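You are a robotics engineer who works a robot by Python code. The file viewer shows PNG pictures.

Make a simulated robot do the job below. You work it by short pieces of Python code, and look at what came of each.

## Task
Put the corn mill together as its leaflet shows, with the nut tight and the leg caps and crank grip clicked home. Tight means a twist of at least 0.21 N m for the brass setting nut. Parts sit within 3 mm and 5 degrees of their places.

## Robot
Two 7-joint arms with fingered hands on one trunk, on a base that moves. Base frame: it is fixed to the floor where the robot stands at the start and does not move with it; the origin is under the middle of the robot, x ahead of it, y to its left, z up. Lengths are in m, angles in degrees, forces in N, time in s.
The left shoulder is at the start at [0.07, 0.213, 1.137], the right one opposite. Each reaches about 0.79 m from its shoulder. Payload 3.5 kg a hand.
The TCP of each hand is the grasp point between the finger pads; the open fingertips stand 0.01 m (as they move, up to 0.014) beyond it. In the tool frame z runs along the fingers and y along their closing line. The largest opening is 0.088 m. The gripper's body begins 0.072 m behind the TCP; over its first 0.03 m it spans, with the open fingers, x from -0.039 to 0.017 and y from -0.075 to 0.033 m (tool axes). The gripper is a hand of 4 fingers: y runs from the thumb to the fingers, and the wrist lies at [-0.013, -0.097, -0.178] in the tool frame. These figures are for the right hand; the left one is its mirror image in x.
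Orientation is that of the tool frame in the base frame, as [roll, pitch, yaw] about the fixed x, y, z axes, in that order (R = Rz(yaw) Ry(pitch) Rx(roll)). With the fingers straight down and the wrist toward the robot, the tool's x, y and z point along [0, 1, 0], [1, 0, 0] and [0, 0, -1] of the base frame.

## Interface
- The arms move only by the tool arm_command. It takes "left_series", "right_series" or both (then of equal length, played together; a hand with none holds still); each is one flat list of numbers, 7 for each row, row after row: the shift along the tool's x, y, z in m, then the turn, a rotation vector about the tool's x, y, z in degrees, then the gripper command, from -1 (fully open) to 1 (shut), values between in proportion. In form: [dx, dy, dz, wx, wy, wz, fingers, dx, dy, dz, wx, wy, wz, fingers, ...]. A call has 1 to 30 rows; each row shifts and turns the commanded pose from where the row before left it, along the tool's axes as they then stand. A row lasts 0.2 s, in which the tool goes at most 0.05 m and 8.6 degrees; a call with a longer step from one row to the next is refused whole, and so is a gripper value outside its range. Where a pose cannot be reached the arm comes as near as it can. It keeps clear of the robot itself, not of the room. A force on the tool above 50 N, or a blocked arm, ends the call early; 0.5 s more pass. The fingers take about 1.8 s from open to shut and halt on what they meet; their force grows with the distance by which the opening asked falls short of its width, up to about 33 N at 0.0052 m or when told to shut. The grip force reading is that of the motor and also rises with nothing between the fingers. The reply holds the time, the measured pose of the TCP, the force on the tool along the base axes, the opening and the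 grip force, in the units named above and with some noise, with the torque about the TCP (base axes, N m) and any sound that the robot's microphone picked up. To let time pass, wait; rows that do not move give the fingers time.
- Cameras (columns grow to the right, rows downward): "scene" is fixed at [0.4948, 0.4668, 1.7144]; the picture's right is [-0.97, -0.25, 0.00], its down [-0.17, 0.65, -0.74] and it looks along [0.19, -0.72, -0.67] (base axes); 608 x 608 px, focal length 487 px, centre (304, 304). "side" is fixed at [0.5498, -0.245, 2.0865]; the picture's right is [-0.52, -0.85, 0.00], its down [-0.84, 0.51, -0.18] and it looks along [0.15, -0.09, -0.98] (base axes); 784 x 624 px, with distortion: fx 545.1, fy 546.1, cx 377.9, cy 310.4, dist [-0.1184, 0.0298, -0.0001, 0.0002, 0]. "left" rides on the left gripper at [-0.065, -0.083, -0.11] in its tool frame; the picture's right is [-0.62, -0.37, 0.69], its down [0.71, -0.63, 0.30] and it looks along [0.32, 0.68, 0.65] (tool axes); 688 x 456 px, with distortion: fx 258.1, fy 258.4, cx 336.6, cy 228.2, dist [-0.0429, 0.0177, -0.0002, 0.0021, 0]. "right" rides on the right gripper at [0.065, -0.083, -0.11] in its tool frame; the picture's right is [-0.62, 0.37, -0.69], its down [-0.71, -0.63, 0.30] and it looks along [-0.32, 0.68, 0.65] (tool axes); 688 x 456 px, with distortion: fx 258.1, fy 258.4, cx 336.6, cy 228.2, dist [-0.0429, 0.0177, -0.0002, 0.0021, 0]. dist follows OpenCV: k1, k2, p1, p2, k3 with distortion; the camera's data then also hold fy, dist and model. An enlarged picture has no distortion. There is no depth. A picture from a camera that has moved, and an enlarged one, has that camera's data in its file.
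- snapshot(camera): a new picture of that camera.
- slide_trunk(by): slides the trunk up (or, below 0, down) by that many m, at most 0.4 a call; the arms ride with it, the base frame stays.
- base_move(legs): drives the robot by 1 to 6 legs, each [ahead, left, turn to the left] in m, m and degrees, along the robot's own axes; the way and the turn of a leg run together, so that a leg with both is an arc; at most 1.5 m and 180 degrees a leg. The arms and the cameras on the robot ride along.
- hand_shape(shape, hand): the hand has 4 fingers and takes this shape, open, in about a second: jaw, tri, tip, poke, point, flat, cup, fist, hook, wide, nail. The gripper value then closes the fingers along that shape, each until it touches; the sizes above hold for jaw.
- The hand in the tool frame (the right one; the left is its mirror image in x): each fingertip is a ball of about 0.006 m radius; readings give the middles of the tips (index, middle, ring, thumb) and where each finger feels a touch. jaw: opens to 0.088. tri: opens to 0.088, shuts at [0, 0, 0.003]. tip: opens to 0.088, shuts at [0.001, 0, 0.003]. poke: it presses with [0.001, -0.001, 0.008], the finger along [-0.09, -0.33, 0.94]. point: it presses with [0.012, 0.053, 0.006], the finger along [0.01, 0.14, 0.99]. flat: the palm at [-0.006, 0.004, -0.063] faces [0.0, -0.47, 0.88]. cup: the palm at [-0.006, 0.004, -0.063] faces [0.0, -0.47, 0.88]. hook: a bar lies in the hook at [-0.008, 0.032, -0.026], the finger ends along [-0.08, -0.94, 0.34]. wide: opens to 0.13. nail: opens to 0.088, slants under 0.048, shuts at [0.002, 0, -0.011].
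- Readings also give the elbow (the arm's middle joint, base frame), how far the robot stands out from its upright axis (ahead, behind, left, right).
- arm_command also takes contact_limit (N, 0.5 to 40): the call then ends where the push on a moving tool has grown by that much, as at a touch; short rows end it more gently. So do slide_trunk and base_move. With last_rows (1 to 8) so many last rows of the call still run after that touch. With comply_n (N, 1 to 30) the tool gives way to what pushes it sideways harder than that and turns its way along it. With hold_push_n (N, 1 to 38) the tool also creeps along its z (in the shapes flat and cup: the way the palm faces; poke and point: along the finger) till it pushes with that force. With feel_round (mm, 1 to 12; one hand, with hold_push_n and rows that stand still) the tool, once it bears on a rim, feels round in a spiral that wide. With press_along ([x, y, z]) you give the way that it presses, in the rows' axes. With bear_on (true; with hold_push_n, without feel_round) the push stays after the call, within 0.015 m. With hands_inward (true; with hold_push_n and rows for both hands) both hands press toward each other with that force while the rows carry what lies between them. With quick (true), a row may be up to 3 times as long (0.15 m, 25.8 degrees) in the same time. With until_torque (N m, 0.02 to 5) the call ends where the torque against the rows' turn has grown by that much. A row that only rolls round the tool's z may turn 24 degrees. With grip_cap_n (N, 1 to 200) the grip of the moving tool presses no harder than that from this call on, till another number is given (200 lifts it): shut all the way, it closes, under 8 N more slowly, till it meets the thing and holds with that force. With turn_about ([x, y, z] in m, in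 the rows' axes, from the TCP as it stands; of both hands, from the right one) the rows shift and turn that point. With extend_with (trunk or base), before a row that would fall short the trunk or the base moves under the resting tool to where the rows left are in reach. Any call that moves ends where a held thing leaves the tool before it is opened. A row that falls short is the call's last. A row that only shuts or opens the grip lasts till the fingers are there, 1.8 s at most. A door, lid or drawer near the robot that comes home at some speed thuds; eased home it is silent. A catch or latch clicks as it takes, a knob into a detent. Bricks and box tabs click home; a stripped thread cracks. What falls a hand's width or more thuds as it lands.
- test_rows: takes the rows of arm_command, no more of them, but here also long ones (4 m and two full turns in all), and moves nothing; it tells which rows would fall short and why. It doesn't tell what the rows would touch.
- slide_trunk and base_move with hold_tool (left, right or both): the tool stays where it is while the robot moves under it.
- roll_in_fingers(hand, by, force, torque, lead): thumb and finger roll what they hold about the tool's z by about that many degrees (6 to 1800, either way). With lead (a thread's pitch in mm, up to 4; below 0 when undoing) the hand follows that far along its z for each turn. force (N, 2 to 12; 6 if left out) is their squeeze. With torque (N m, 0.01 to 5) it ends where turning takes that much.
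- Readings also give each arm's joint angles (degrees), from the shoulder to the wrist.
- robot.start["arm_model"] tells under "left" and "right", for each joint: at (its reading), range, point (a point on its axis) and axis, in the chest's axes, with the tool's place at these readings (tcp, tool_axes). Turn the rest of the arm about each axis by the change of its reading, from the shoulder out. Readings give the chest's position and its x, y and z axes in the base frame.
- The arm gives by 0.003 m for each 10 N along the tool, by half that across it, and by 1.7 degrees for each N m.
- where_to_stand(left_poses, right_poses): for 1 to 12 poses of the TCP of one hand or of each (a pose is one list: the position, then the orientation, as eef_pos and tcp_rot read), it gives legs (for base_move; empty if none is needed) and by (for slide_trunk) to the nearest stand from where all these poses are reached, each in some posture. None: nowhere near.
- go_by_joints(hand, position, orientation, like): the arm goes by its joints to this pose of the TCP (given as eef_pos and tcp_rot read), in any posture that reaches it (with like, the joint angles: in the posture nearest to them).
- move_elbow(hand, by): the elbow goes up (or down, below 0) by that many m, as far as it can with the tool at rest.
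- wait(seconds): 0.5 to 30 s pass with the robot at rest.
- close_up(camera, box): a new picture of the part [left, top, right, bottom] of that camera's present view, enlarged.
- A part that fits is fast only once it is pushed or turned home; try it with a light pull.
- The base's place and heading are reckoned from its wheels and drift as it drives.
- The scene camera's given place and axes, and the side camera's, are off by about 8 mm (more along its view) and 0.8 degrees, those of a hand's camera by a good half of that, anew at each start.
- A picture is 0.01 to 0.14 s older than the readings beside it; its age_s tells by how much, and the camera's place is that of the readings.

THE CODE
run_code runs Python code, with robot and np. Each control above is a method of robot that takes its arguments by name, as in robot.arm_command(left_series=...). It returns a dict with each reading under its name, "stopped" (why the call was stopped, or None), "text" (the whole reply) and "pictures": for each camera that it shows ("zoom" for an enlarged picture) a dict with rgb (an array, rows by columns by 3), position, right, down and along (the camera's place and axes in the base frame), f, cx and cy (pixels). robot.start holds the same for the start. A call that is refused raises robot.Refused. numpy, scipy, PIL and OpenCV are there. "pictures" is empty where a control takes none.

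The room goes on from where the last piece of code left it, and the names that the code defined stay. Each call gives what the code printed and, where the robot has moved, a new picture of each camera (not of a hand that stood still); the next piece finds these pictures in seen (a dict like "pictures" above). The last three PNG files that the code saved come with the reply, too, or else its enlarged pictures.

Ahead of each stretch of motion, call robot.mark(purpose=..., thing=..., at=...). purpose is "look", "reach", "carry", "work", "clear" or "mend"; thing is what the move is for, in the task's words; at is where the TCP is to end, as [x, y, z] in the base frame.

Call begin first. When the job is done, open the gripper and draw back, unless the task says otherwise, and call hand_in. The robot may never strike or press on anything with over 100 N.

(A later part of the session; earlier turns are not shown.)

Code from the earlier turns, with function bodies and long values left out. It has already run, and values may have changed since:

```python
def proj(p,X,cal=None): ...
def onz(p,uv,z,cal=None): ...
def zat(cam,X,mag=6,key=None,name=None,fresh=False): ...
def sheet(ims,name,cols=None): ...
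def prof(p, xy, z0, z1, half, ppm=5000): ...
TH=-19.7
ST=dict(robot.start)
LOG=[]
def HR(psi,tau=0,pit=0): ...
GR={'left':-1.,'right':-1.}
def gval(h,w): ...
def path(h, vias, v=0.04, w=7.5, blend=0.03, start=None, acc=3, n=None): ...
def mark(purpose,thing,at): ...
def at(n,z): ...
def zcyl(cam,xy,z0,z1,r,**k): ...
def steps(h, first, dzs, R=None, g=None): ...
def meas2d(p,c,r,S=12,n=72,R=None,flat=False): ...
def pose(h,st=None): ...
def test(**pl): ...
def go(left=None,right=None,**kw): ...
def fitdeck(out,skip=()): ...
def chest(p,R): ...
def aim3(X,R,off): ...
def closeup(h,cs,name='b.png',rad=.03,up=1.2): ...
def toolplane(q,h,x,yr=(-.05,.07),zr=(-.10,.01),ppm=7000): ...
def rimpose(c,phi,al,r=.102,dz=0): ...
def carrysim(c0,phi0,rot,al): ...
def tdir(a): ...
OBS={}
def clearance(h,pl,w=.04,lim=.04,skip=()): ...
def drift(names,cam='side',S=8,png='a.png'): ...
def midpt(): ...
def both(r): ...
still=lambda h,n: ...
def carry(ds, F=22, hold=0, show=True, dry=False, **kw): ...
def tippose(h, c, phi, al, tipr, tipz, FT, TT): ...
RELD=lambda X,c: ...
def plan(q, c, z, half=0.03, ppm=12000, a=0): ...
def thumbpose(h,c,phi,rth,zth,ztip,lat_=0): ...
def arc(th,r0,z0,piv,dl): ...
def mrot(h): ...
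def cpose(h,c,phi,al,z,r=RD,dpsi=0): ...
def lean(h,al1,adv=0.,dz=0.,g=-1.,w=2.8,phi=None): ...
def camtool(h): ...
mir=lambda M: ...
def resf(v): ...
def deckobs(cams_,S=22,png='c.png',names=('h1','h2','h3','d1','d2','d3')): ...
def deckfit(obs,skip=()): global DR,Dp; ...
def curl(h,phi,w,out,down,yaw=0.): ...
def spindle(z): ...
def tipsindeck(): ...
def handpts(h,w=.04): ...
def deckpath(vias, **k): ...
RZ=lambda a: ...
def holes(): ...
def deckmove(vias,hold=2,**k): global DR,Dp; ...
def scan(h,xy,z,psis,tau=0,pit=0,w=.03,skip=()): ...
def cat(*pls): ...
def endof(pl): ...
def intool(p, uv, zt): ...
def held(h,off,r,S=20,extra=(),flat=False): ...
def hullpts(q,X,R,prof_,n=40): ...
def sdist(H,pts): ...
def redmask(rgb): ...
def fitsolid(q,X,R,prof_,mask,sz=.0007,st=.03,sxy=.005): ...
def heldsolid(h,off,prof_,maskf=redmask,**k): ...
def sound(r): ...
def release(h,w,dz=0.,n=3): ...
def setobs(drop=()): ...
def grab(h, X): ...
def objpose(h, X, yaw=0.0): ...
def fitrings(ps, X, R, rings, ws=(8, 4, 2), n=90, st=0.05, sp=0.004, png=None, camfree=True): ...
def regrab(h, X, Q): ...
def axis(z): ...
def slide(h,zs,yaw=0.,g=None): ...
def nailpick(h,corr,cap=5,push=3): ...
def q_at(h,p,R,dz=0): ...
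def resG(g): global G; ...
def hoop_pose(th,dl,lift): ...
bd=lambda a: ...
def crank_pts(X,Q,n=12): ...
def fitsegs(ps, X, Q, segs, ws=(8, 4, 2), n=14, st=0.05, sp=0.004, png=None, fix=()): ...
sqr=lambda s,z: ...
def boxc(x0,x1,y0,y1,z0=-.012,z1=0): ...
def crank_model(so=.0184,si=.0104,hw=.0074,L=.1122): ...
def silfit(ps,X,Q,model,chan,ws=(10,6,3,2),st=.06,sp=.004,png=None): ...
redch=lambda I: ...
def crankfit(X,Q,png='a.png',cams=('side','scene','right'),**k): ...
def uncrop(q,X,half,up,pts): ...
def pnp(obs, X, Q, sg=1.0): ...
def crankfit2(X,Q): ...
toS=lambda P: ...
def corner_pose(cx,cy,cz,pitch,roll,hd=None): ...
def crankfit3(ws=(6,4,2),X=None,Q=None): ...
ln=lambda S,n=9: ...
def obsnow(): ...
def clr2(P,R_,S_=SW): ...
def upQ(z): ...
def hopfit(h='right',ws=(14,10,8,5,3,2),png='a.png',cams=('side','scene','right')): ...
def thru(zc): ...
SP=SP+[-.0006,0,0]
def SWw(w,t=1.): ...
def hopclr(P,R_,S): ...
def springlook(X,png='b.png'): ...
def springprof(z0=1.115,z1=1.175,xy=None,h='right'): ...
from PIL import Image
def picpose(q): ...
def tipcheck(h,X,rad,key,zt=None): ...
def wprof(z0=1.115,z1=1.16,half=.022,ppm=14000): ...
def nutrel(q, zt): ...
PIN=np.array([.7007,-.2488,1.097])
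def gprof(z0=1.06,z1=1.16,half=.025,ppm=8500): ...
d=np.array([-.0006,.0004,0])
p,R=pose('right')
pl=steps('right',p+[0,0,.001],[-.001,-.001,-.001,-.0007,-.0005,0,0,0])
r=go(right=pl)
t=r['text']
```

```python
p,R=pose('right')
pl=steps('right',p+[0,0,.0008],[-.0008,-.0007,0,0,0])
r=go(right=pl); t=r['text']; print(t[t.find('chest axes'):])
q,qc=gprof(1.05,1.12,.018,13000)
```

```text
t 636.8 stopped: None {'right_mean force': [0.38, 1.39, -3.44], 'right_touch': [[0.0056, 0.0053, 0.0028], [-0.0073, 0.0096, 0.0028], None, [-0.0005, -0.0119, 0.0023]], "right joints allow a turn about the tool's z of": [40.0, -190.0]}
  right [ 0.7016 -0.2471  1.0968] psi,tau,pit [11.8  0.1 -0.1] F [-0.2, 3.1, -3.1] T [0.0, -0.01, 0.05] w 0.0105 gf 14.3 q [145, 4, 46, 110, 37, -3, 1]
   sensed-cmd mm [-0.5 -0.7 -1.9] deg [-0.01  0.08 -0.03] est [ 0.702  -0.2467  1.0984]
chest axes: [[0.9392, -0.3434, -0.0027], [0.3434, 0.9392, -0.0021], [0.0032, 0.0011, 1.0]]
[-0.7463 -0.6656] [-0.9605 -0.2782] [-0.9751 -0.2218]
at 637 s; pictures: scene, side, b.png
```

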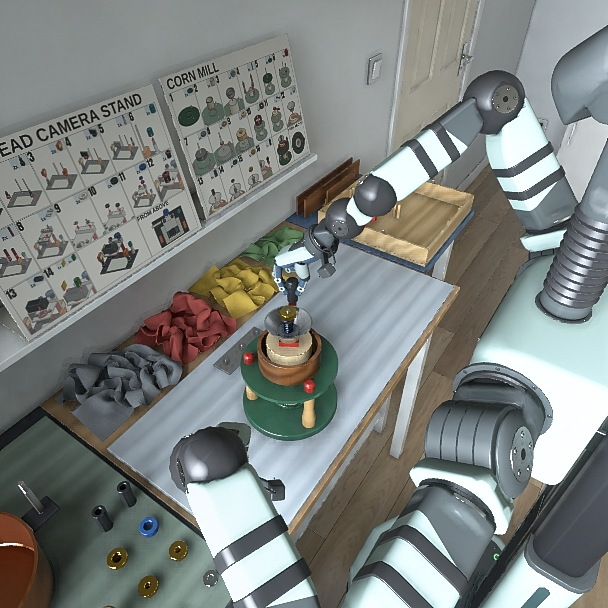

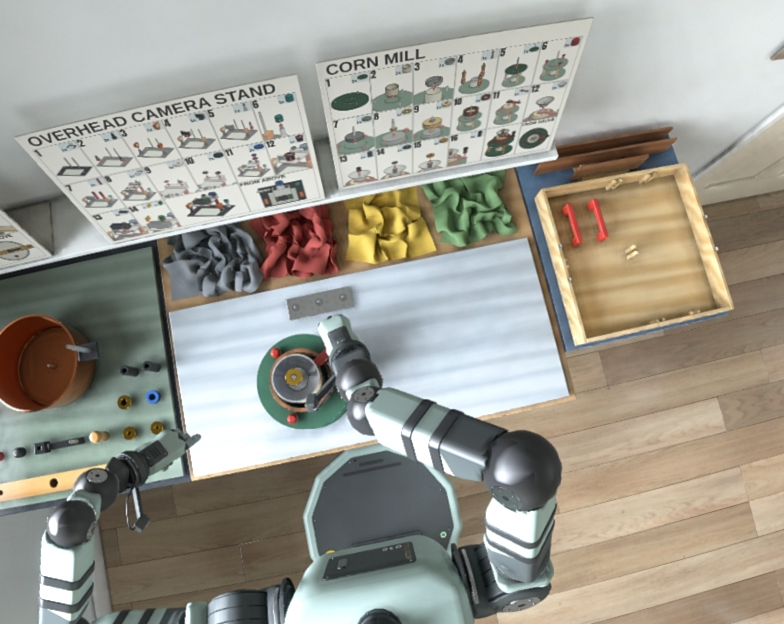

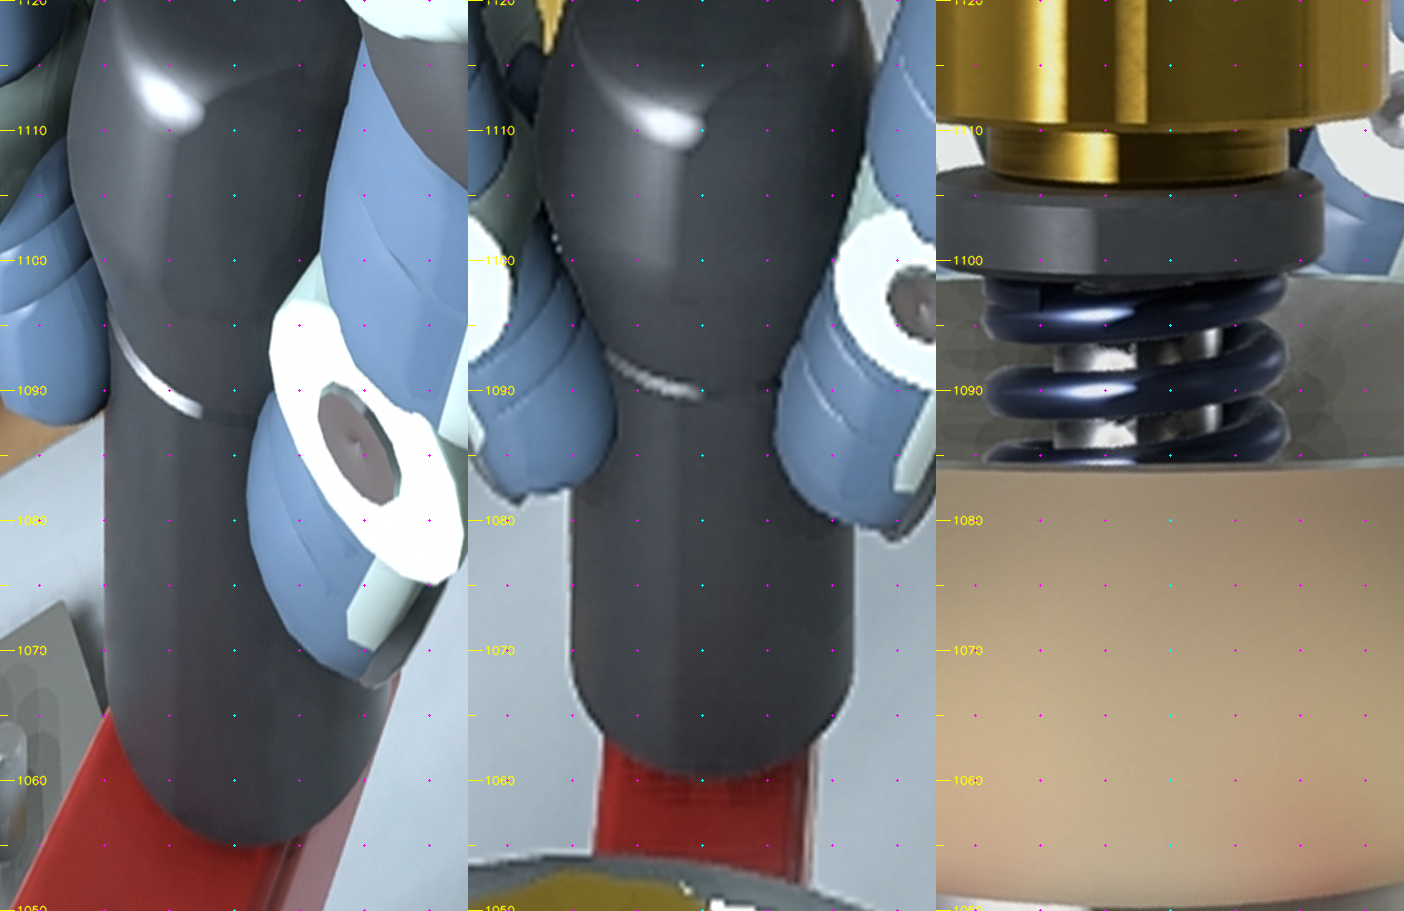

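```python
RESTR=np.array([.56,-.41,1.11]); RR_=HR(45)
mark('clear','crank grip',RESTR)
r=go(right=release('right',.048,-.0005,3),show=False)
p,R=pose('right'); g=gval('right',.05)
pl=path('right',[(p+[0,0,.062],R,g),(RESTR,RR_,-1.)],v=.035,blend=.018,acc=3)
print([np.round(a[0],3).tolist() for a in pl[0]])
r=go(right=pl); t=r['text']; print(t[t.find('chest axes'):])
qs=zat('side',at(SP,1.03),6,'fin_s',fresh=True); qc=zat('scene',at(SP,1.02),3.3,'fin_c',fresh=True)
Image.fromarray(plan(qs,SP[:2],1.069,.13,4000,-TH)).save('a.png'); Image.fromarray(qc['rgb']).save('b.png')
ql=zcyl('left',SP,.87,1.14,.11,key='fin_l'); qr=zcyl('right',SP,.87,1.14,.11,key='fin_r')
sheet([prof(ql,SP[:2],.84,1.15,.13,3000),prof(qr,SP[:2],.84,1.15,.13,3000)],'c.png',2)
```

```text
[[0.702, -0.247, 1.11], [0.702, -0.247, 1.132], [0.692, -0.258, 1.156], [0.67, -0.283, 1.149], [0.648, -0.309, 1.141], [0.626, -0.334, 1.133], [0.604, -0.359, 1.126], [0.582, -0.385, 1.118], [0.567, -0.402, 1.113], [0.56, -0.41, 1.11]]
t 641.5 stopped: None {"right joints allow a turn about the tool's z of": [230.0, -160.0]}
  right [ 0.5597 -0.4105  1.1101] psi,tau,pit [45.   0.2  0.1] F [-0.8, 0.2, 0.0] T [-0.02, -0.02, -0.04] w 0.0881 gf 0.0 q [163, 56, 27, 127, 35, -18, -64]
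   sensed-cmd mm [-0.4 -1.   0.2] deg [ 0.15  0.2  -0.13] est [ 0.5598 -0.4105  1.1101]
chest axes: [[0.9392, -0.3434, -0.002], [0.3434, 0.9392, -0.0004], [0.002, -0.0004, 1.0]]
at 641 s; pictures: scene, right, side, a.png, b.png, c.png
```

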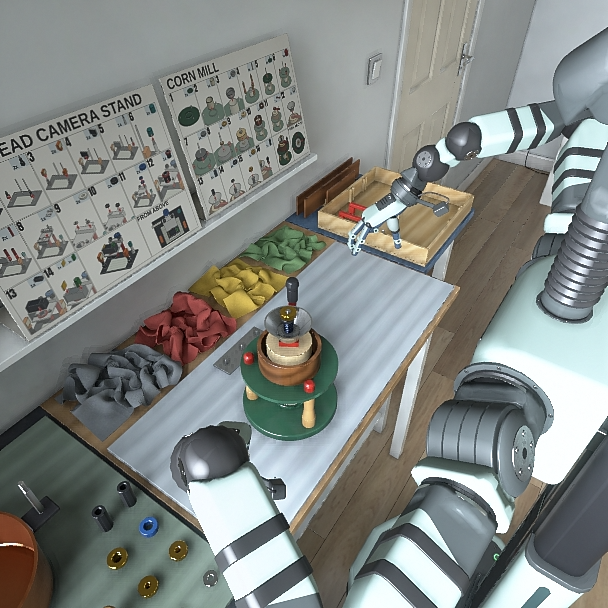

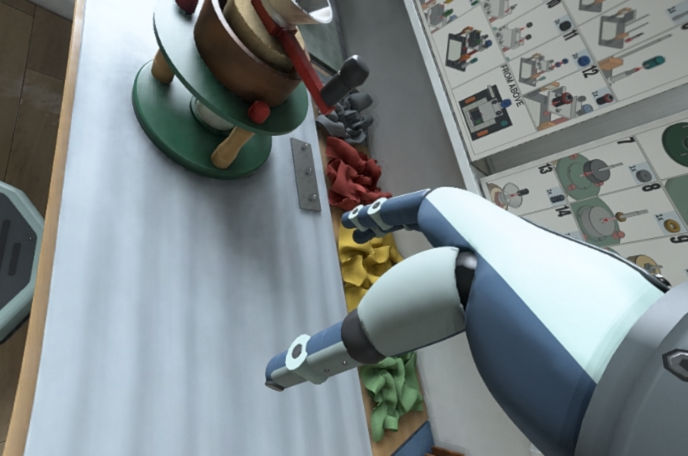

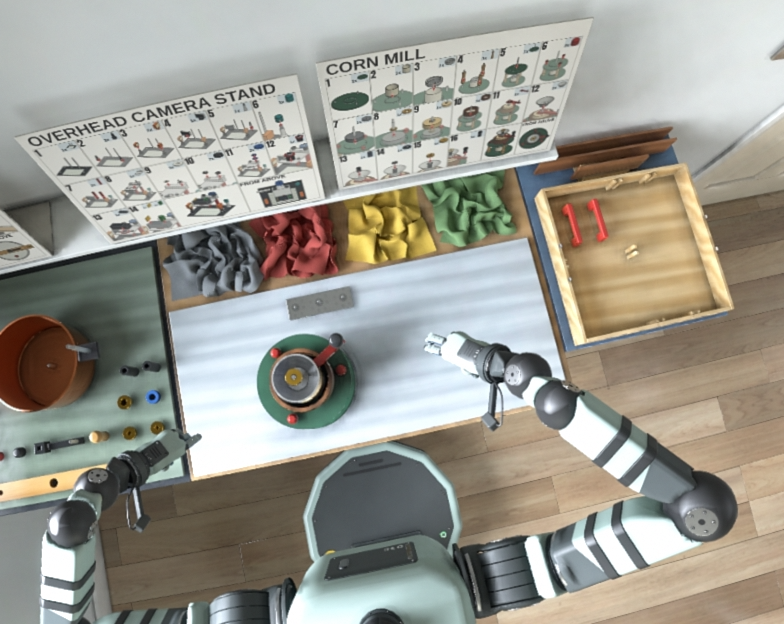

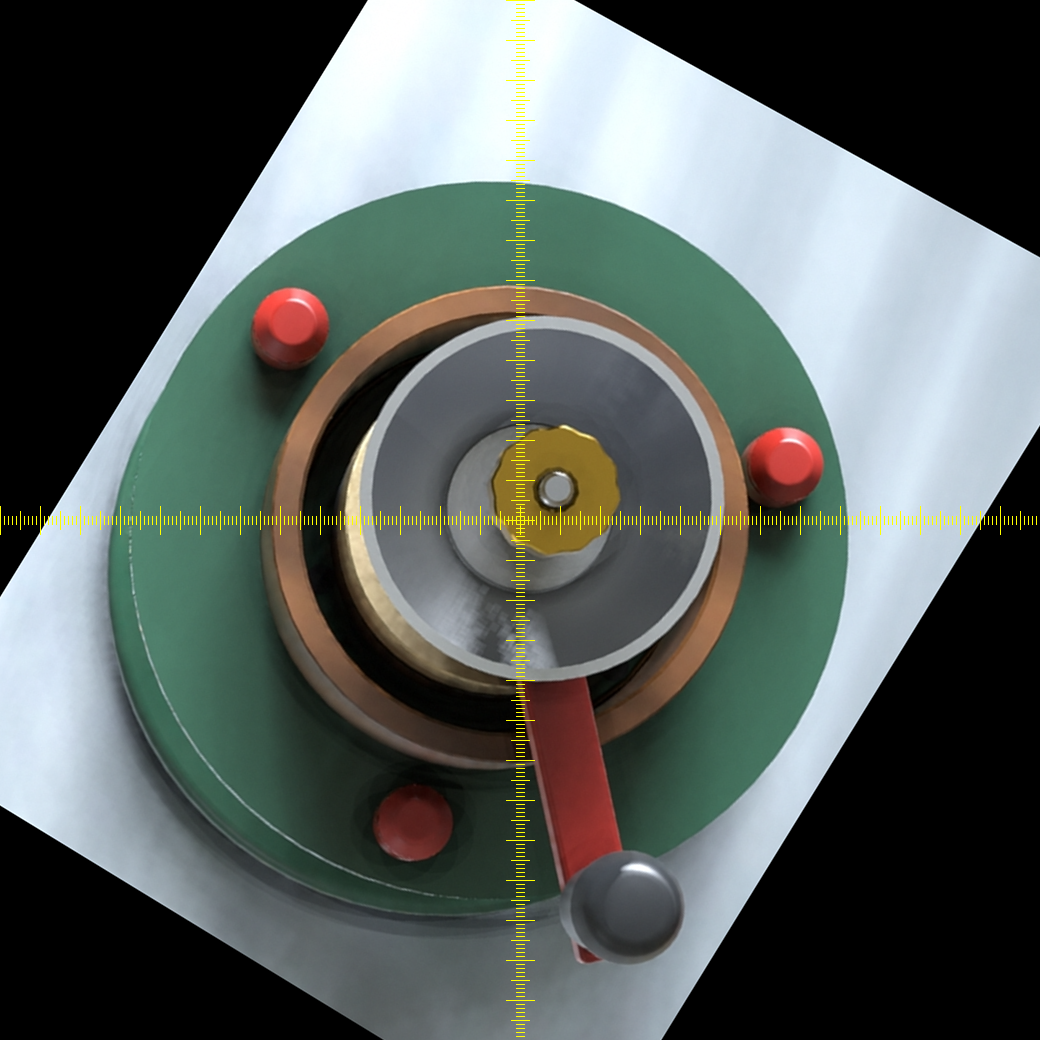

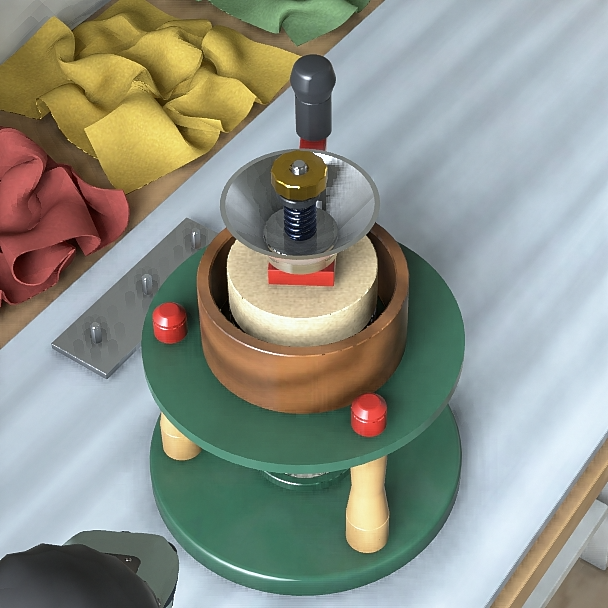

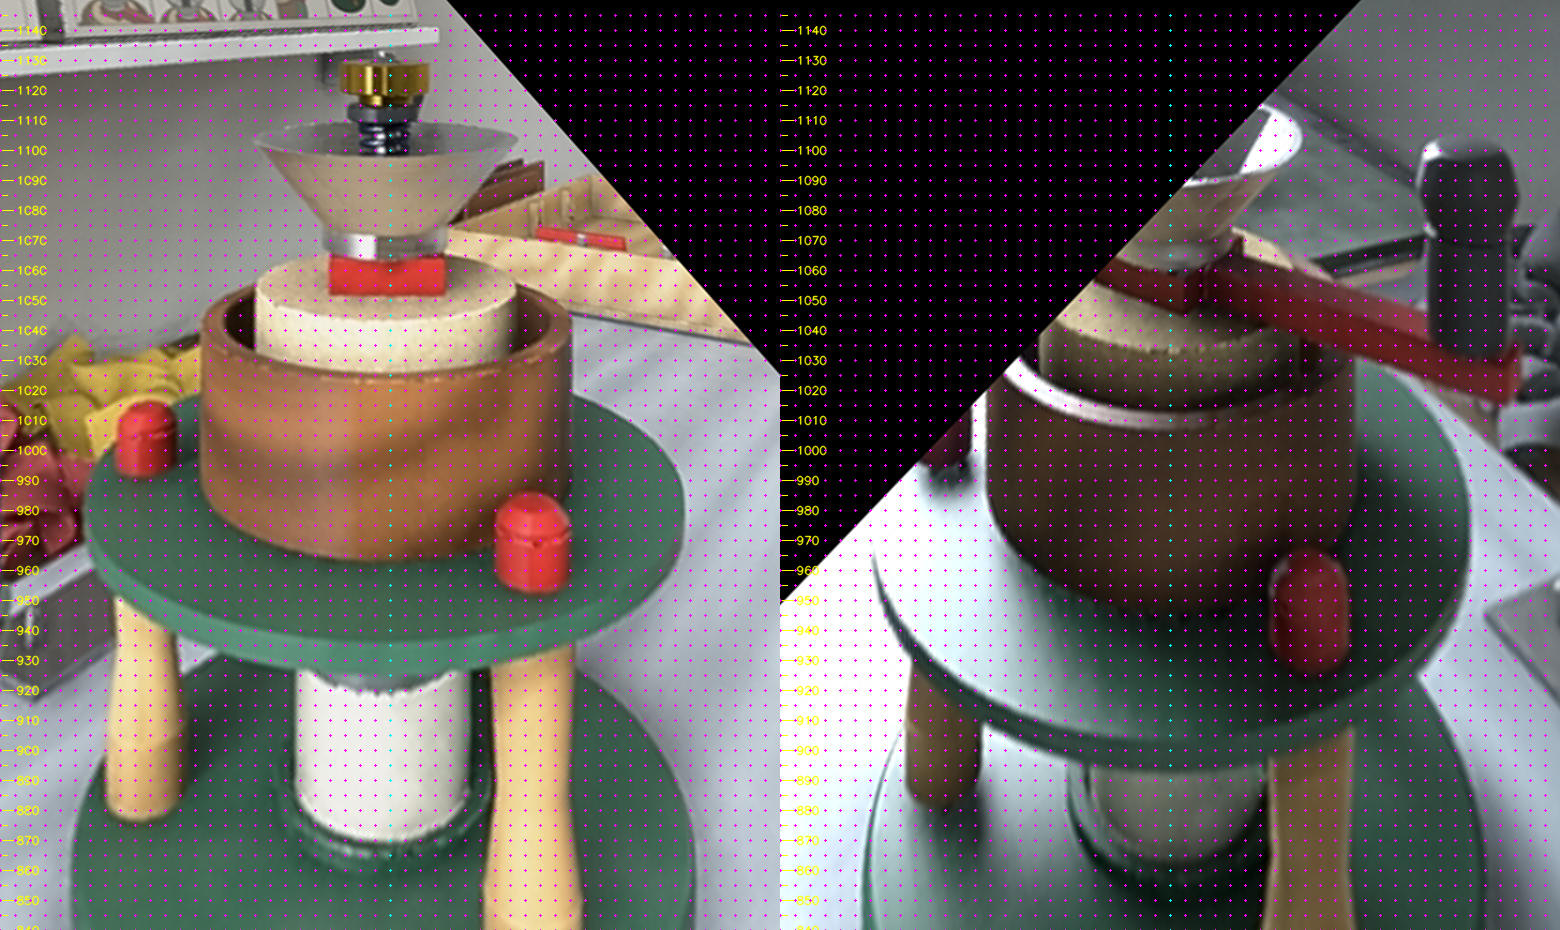

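```python
def c2(q,X,r,S=25):
    uv,qq,sc=meas2d(q,np.array(X),r,S,flat=True); return onz(q,uv,X[2])
def frompl(u,v,z):
    X=np.array([SP[0]+(u-520)/4000,SP[1]-(v-520)/4000,1.069]); return onz(qs,proj(qs,X),z)
S0=frompl(556.5,488.5,1.1325); print('spindle',S0)
for n,(u,v,z) in dict(capA=(788,464,1.016),capB=(292,323,1.016),capC=(415,822,1.016),grip=(632,904,1.1215),hopper=(542,498,1.1051),hoop=(510,523,1.046),deck=(488,541,.9959)).items():
    X=frompl(u,v,z); d=(X-S0)[:2]; print(n,X.round(4),'r %.1f mm'%(np.linalg.norm(d)*1000),'ang %.1f'%np.degrees(np.arctan2(d[1],d[0])))
for n in('topA','topB','topC'):
    d=OBS[n][0]-OBS['spin'][0]; print(n,'%.1f'%np.degrees(np.arctan2(d[1],d[0])))
ims=[plan(qs,S0[:2],1.046,.075,5000,-TH),plan(qc,S0[:2],1.046,.075,5000,-TH)]
sheet(ims,'a.png',2)
c=robot.close_up(camera='side',box=[505,112,565,162])['pictures']['zoom']; Image.fromarray(c['rgb']).save('b.png')
print(ST['left_width'],ST['right_width'])
```

```text
spindle [ 0.6805 -0.1507  1.1325]
capA [ 0.7567 -0.1326  1.016 ] r 78.4 mm ang 13.4
capB [ 0.6263 -0.0955  1.016 ] r 77.3 mm ang 134.4
capC [ 0.6587 -0.2267  1.016 ] r 79.0 mm ang -106.0
grip [ 0.6999 -0.2482  1.1215] r 99.4 mm ang -78.8
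hopper [ 0.6806 -0.1503  1.1051] r 0.5 mm ang 75.5
hoop [ 0.68   -0.1509  1.046 ] r 0.5 mm ang -165.6
deck [ 0.6802 -0.1511  0.9959] r 0.4 mm ang -133.5
topA 14.5
topB 133.5
topC -105.7
0.0613 0.0881
at 641 s; pictures: a.png, b.png
```

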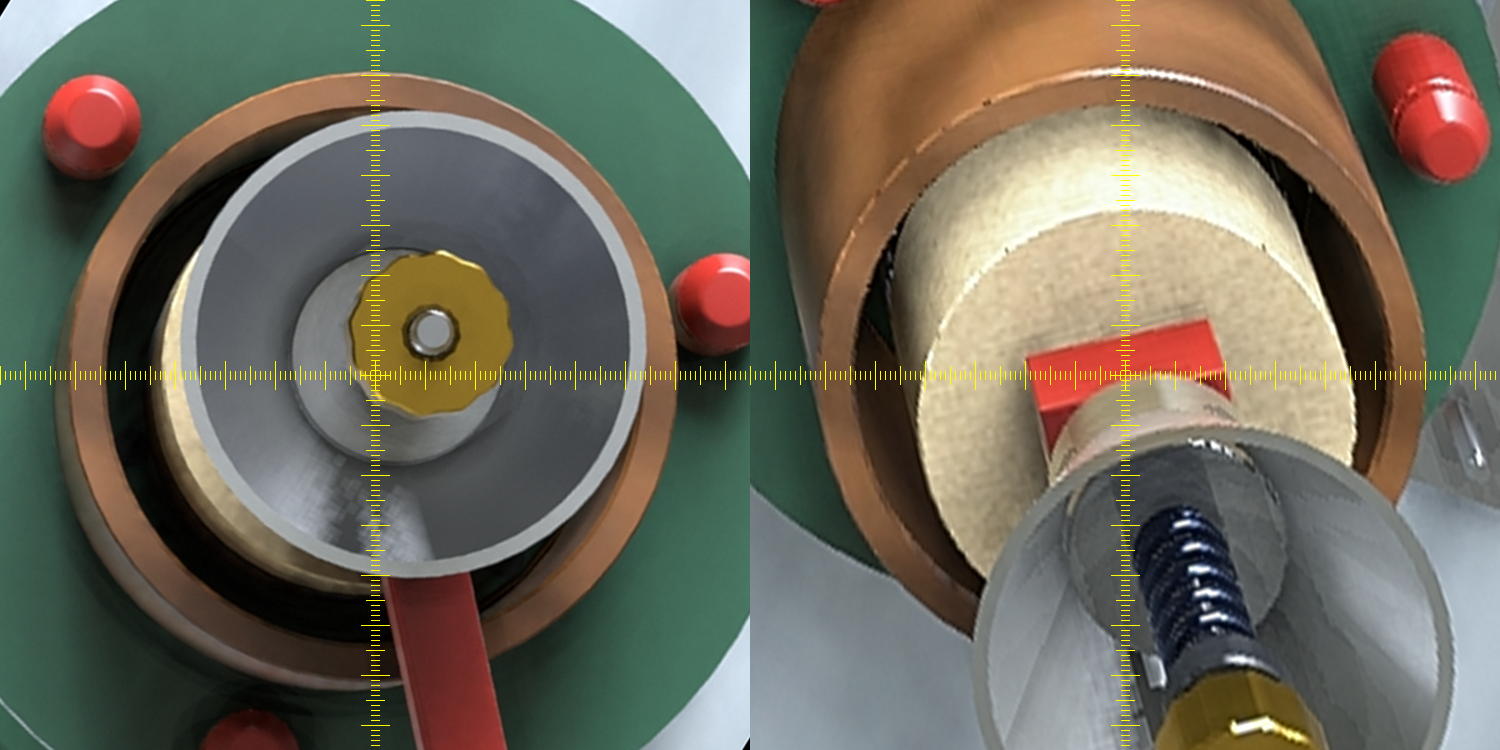

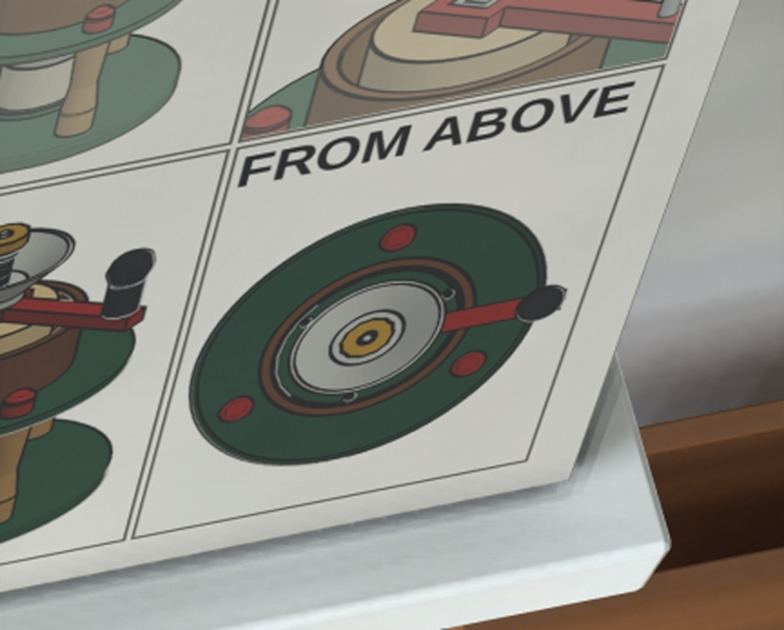

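```python
GT=np.array([.7002,-.2484,1.1215]); td=bd(11.3); td=np.r_[td[:2],0]; RC=HR(31); g=gval('right',.052)
t0=at(GT[:2]+td[:2]*.0085,1.1145)
pl=path('right',[(at([.655,-.30],1.155),RC,g),(t0+[0,0,.035],RC,g),(t0,RC,g)],v=.035,blend=.025,acc=3)
print([np.round(a[0],3).tolist() for a in pl[0]]); OBS['gripm']=(GT[:2],.0135,1.122); print(clearance('right',pl,.052),test(right=pl))
mark('reach','crank grip',t0)
r=go(right=pl); print(r['right_fingertips'])
def crankstate(tag):
    qc=zat('scene',at(PIN,1.10),6,'cr_c'+tag,fresh=True); qs=zat('side',at(SP,1.03),6,'cr_s'+tag,fresh=True); return qc,qs
C0,S0_=crankstate('0')
sheet([prof(C0,PIN[:2],1.06,1.14,.04,9000),plan(S0_,SP[:2],1.016,.11,3270,-TH)],'a.png',2)
```

```text
[[0.566, -0.403, 1.113], [0.58, -0.387, 1.12], [0.6, -0.364, 1.129], [0.62, -0.341, 1.138], [0.64, -0.317, 1.148], [0.661, -0.294, 1.153], [0.684, -0.271, 1.152], [0.706, -0.249, 1.146], [0.709, -0.247, 1.125], [0.709, -0.247, 1.114]]
{'gripm': (0.003, 9, 8), 'pin': (0.018, 10, 8), 'bar4': (0.038, 10, 8), 'bar5': (0.039, 10, 8)} True
t 644.0 stopped: None {"right joints allow a turn about the tool's z of": [60.0, -150.0]}
  right [ 0.7068 -0.2437  1.1158] psi,tau,pit [31.3 -0.2 -0.1] F [0.7, 0.1, -0.5] T [0.03, -0.02, 0.01] w 0.0532 gf 0.0 q [141, 13, 50, 107, 32, -7, -24]
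   sensed-cmd mm [-1.3  2.6  1.2] deg [-0.19 -0.17  0.23] est [ 0.7078 -0.2453  1.1152]
[[0.0069, 0.031, 0.0042], [-0.0076, 0.0318, 0.0032], [-0.0214, -0.0055, -0.0463], [-0.0004, -0.0321, 0.0029]]
at 644 s; pictures: scene, right, side, a.png
```

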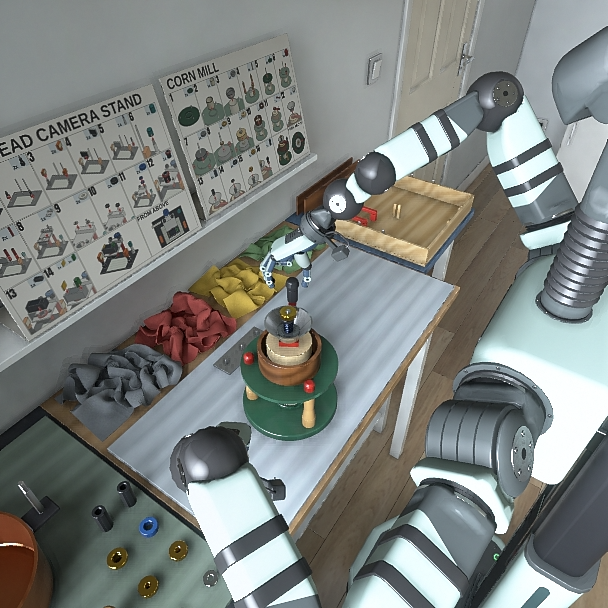

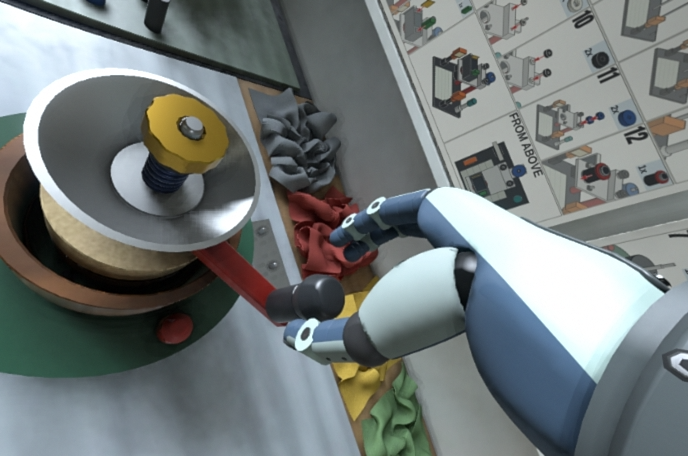

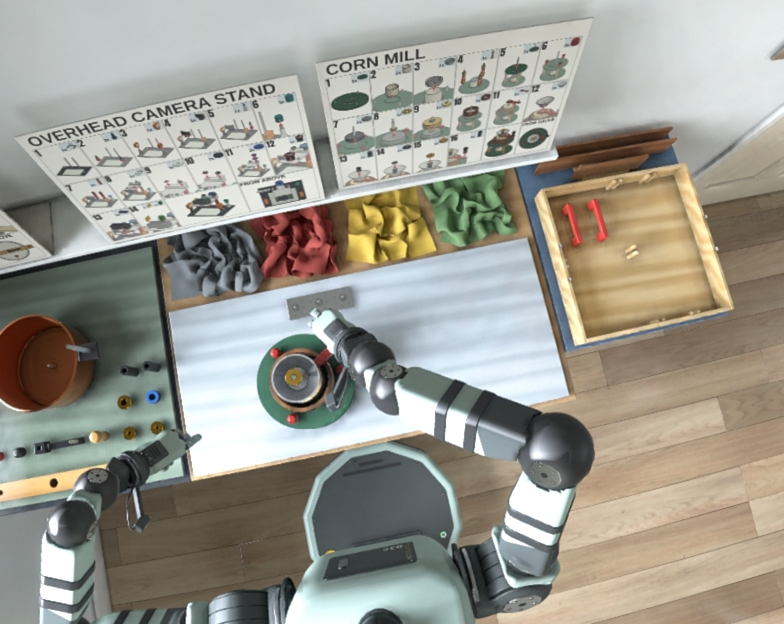

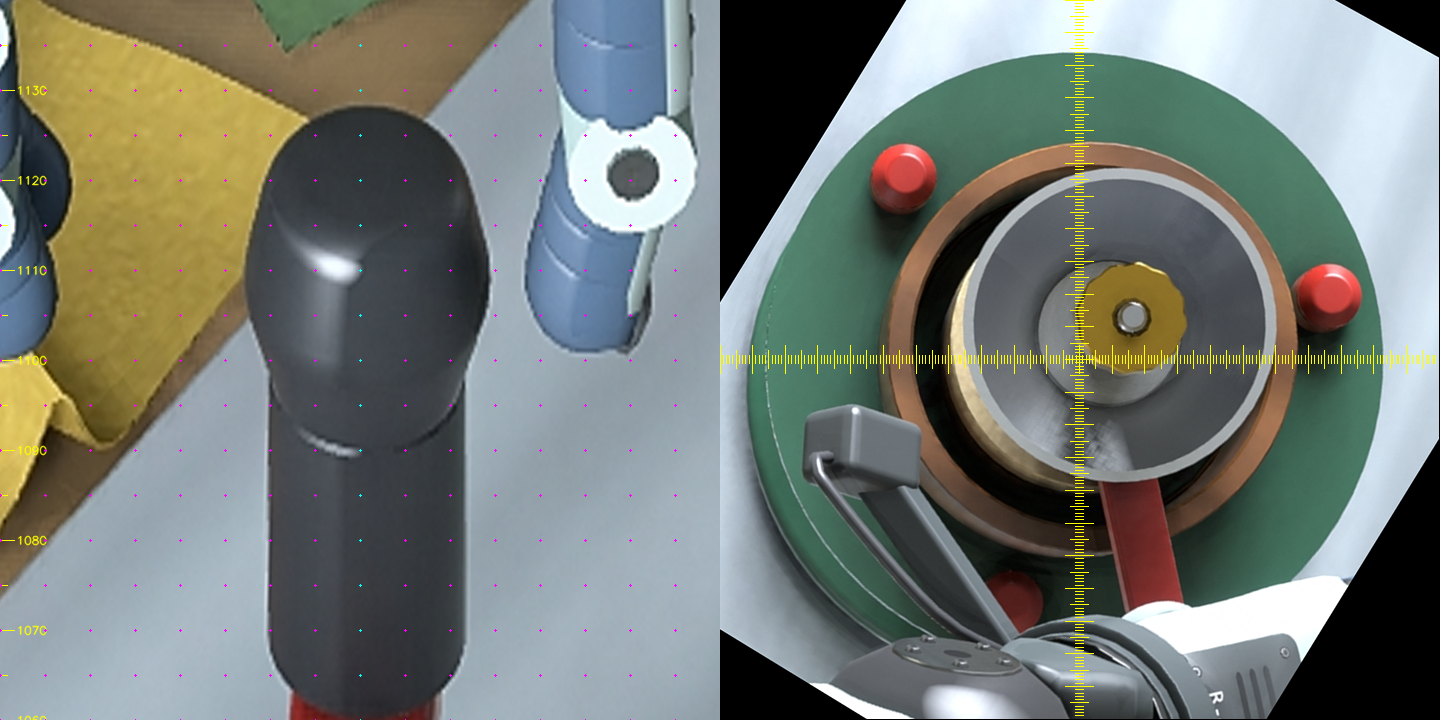

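```python
p,R=pose('right'); cx_=R@np.array([-.0018,0,0])+[0,0,-.0005]
rows=[(p+cx_+td*s,R,GR['right']) for s in(.002,.0035,.0045,.0055,.0065,.0075,.0085,.0093)]
mark('work','crank grip',rows[-1][0])
r=go(right=(rows,(p,R)),contact_limit=4); t=r['text']; print(t[t.find('chest axes'):])
C1,S1_=crankstate('1')
sheet([prof(C1,PIN[:2],1.06,1.14,.04,9000),plan(S1_,SP[:2],1.016,.11,3270,-TH)],'a.png',2)
```

```text
t 646.1 stopped: None {'right_touch': [None, None, None, [0.0004, -0.03, 0.002]], "right joints allow a turn about the tool's z of": [60.0, -140.0]}
  right [ 0.717  -0.2446  1.1155] psi,tau,pit [31.3 -0.2 -0.1] F [-1.8, 0.3, -0.8] T [-0.01, -0.01, 0.01] w 0.0522 gf 0.0 q [140, 12, 49, 104, 32, -8, -25]
   sensed-cmd mm [-0.5  0.1 -0.1] deg [-0.13 -0.08  0.14] est [ 0.7172 -0.2452  1.1146]
chest axes: [[0.9392, -0.3435, -0.0022], [0.3435, 0.9392, -0.0014], [0.0025, 0.0005, 1.0]]
at 646 s; pictures: scene, right, side, a.png
```

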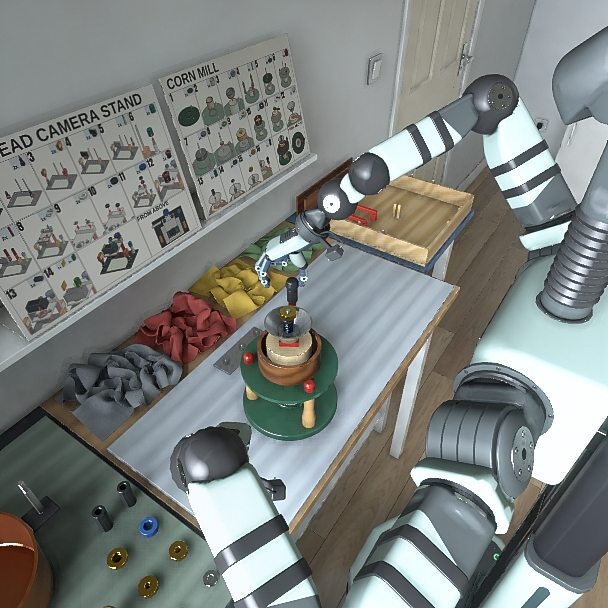

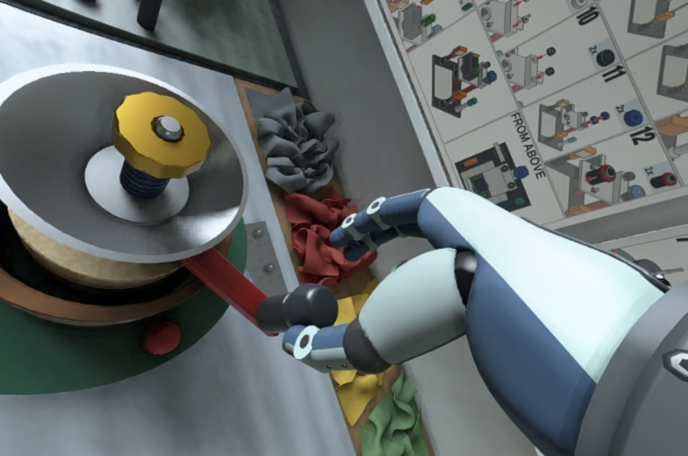

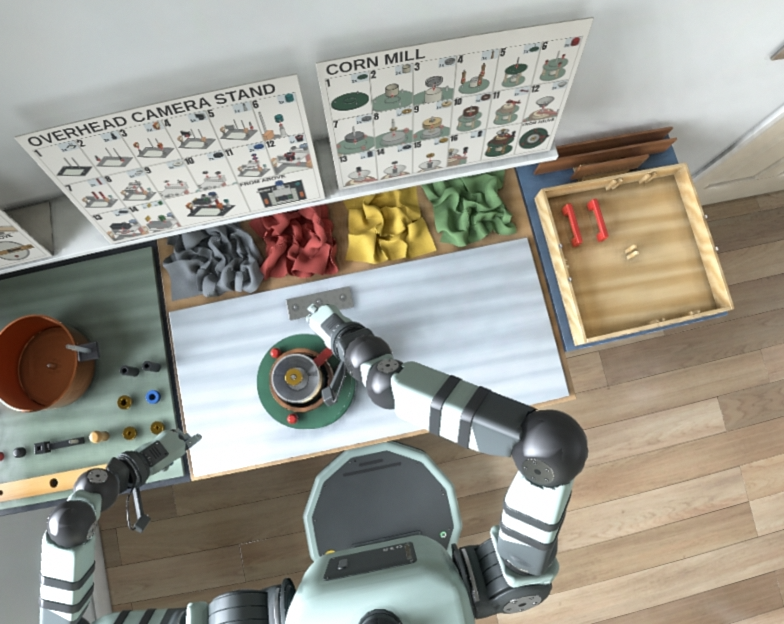

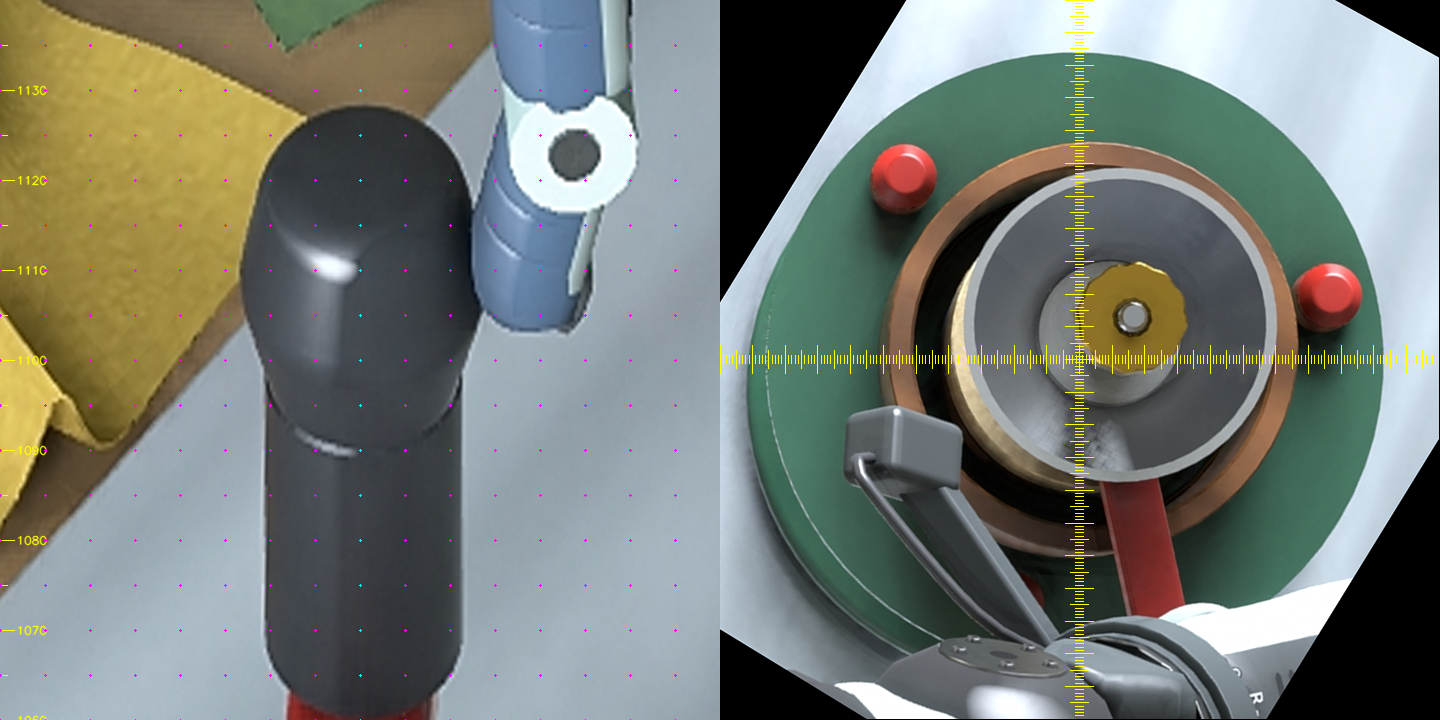

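```python
p,R=pose('right')
rows=[(p+td*s,R,GR['right']) for s in(.001,.002,.003,.004,.0045,.0045,.0045)]
r=go(right=(rows,(p,R))); t=r['text']; print(t[t.find('chest axes'):])
C2,S2_=crankstate('2')
sheet([prof(C2,PIN[:2],1.06,1.14,.04,9000),plan(S2_,SP[:2],1.016,.11,3270,-TH)],'a.png',2)
```

```text
t 647.6 stopped: None {'right_mean force': [-4.2, -0.8, 1.33], 'right_touch': [None, None, None, [0.0003, -0.0293, 0.0038]], "right joints allow a turn about the tool's z of": [60.0, -130.0]}
  right [ 0.7202 -0.2451  1.1157] psi,tau,pit [31.3 -0.4 -0.1] F [-4.1, -0.6, 1.6] T [-0.02, 0.05, 0.02] w 0.0538 gf 0.0 q [140, 12, 49, 103, 32, -8, -26]
   sensed-cmd mm [-1.6 -1.2  0.8] deg [-0.2  -0.09  0.06] est [ 0.7211 -0.2447  1.1149]
chest axes: [[0.9391, -0.3435, -0.0015], [0.3435, 0.9391, -0.0009], [0.0017, 0.0004, 1.0]]
at 648 s; pictures: scene, right, side, a.png
```

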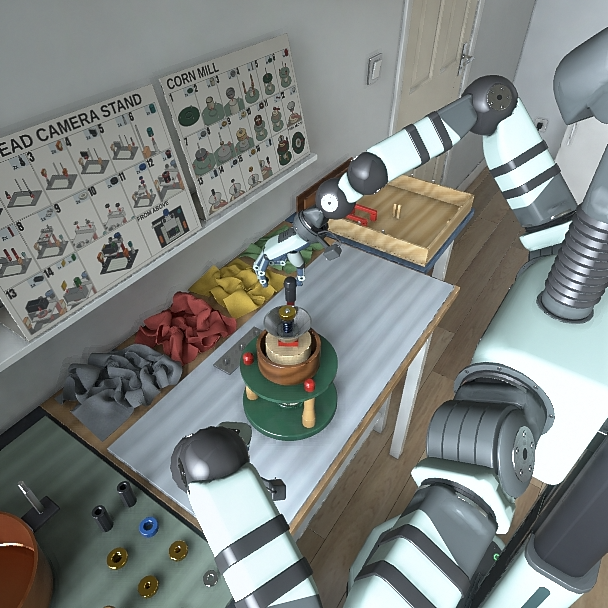

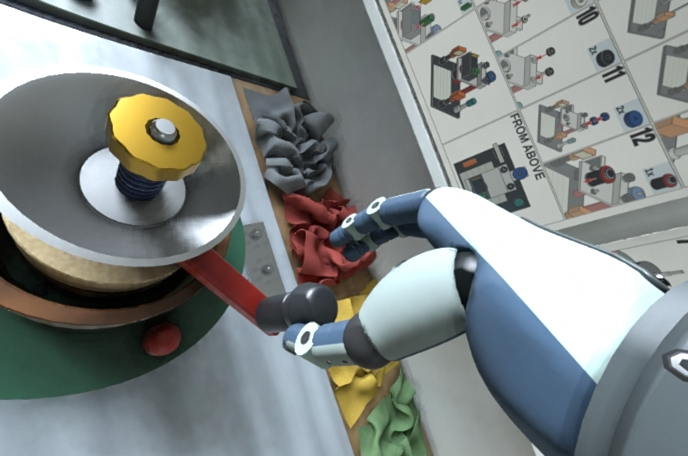

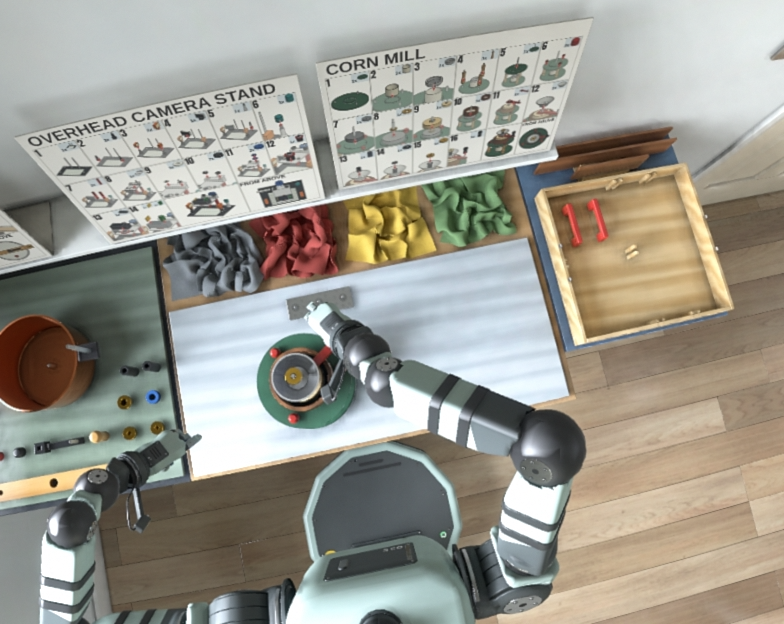

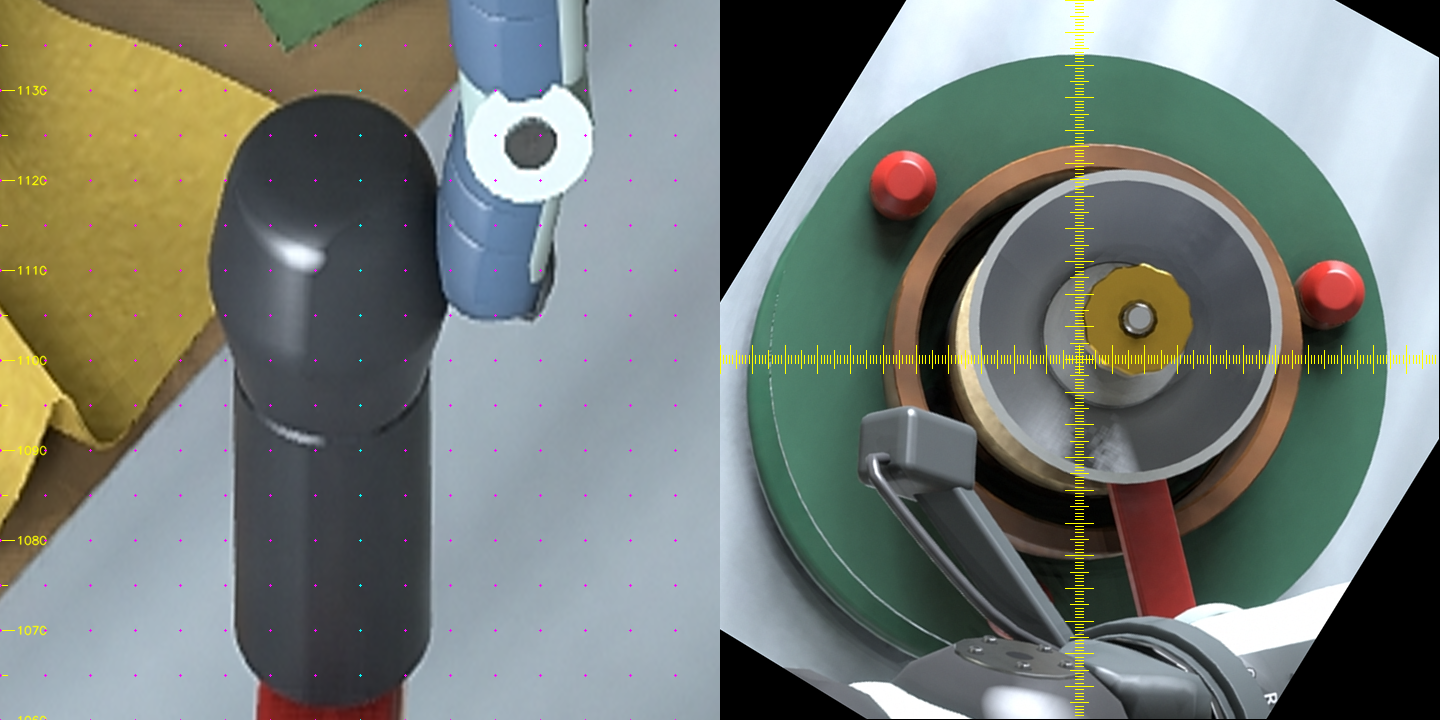

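```python
p,R=pose('right'); mark('clear','crank grip',RESTR)
rows=[(p-td*s,R,GR['right']) for s in(.002,.005,.009,.014)]
pl2=path('right',[(p-td*.017+[0,0,.04],R,None),(RESTR,RR_,-1.)],v=.035,blend=.015,start=rows[-1][:2],acc=3)
pl=(rows+pl2[0],(p,R)); print([np.round(a[0],3).tolist() for a in pl[0]]); print(clearance('right',(pl[0][3:],pl[0][3][:2]),.052))
r=go(right=pl); t=r['text']; print(t[t.find('chest axes'):])
qs0=qs; qs=zat('side',at(SP,1.03),6,'fin_s2',fresh=True); qc=zat('scene',at(SP,1.02),3.3,'fin_c2',fresh=True)
Image.fromarray(plan(qs,SP[:2],1.069,.13,4000,-TH)).save('a.png'); Image.fromarray(qc['rgb']).save('b.png')
ql=zcyl('left',SP,.87,1.14,.11,key='fin_l2'); qr=zcyl('right',SP,.87,1.14,.11,key='fin_r2')
sheet([prof(ql,SP[:2],.82,1.15,.13,3000),prof(qr,SP[:2],.82,1.15,.13,3000)],'c.png',2)
```

```text
[[0.719, -0.245, 1.115], [0.716, -0.246, 1.115], [0.712, -0.246, 1.115], [0.707, -0.247, 1.115], [0.707, -0.248, 1.125], [0.704, -0.249, 1.146], [0.685, -0.27, 1.149], [0.664, -0.293, 1.142], [0.643, -0.317, 1.136], [0.622, -0.34, 1.129], [0.602, -0.363, 1.123], [0.581, -0.387, 1.116], [0.567, -0.402, 1.112], [0.56, -0.41, 1.11]]
{'pin': (0.02, 1, 8), 'bar4': (0.039, 1, 8), 'bar5': (0.04, 1, 8), 'gripm': (0.004, 0, 8)}
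t 651.0 stopped: None {"right joints allow a turn about the tool's z of": [230.0, -160.0]}
  right [ 0.5618 -0.4084  1.1096] psi,tau,pit [44.9  0.1  0. ] F [0.0, -0.4, -0.2] T [0.0, 0.02, 0.0] w 0.0867 gf 0.1 q [160, 58, 32, 127, 39, -17, -65]
   sensed-cmd mm [ 1.5  1.7 -0.2] deg [ 0.14  0.02 -0.24] est [ 0.5608 -0.409   1.1099]
chest axes: [[0.9392, -0.3435, -0.002], [0.3435, 0.9392, -0.0007], [0.0021, 0.0, 1.0]]
at 651 s; pictures: scene, right, side, a.png, b.png, c.png
```

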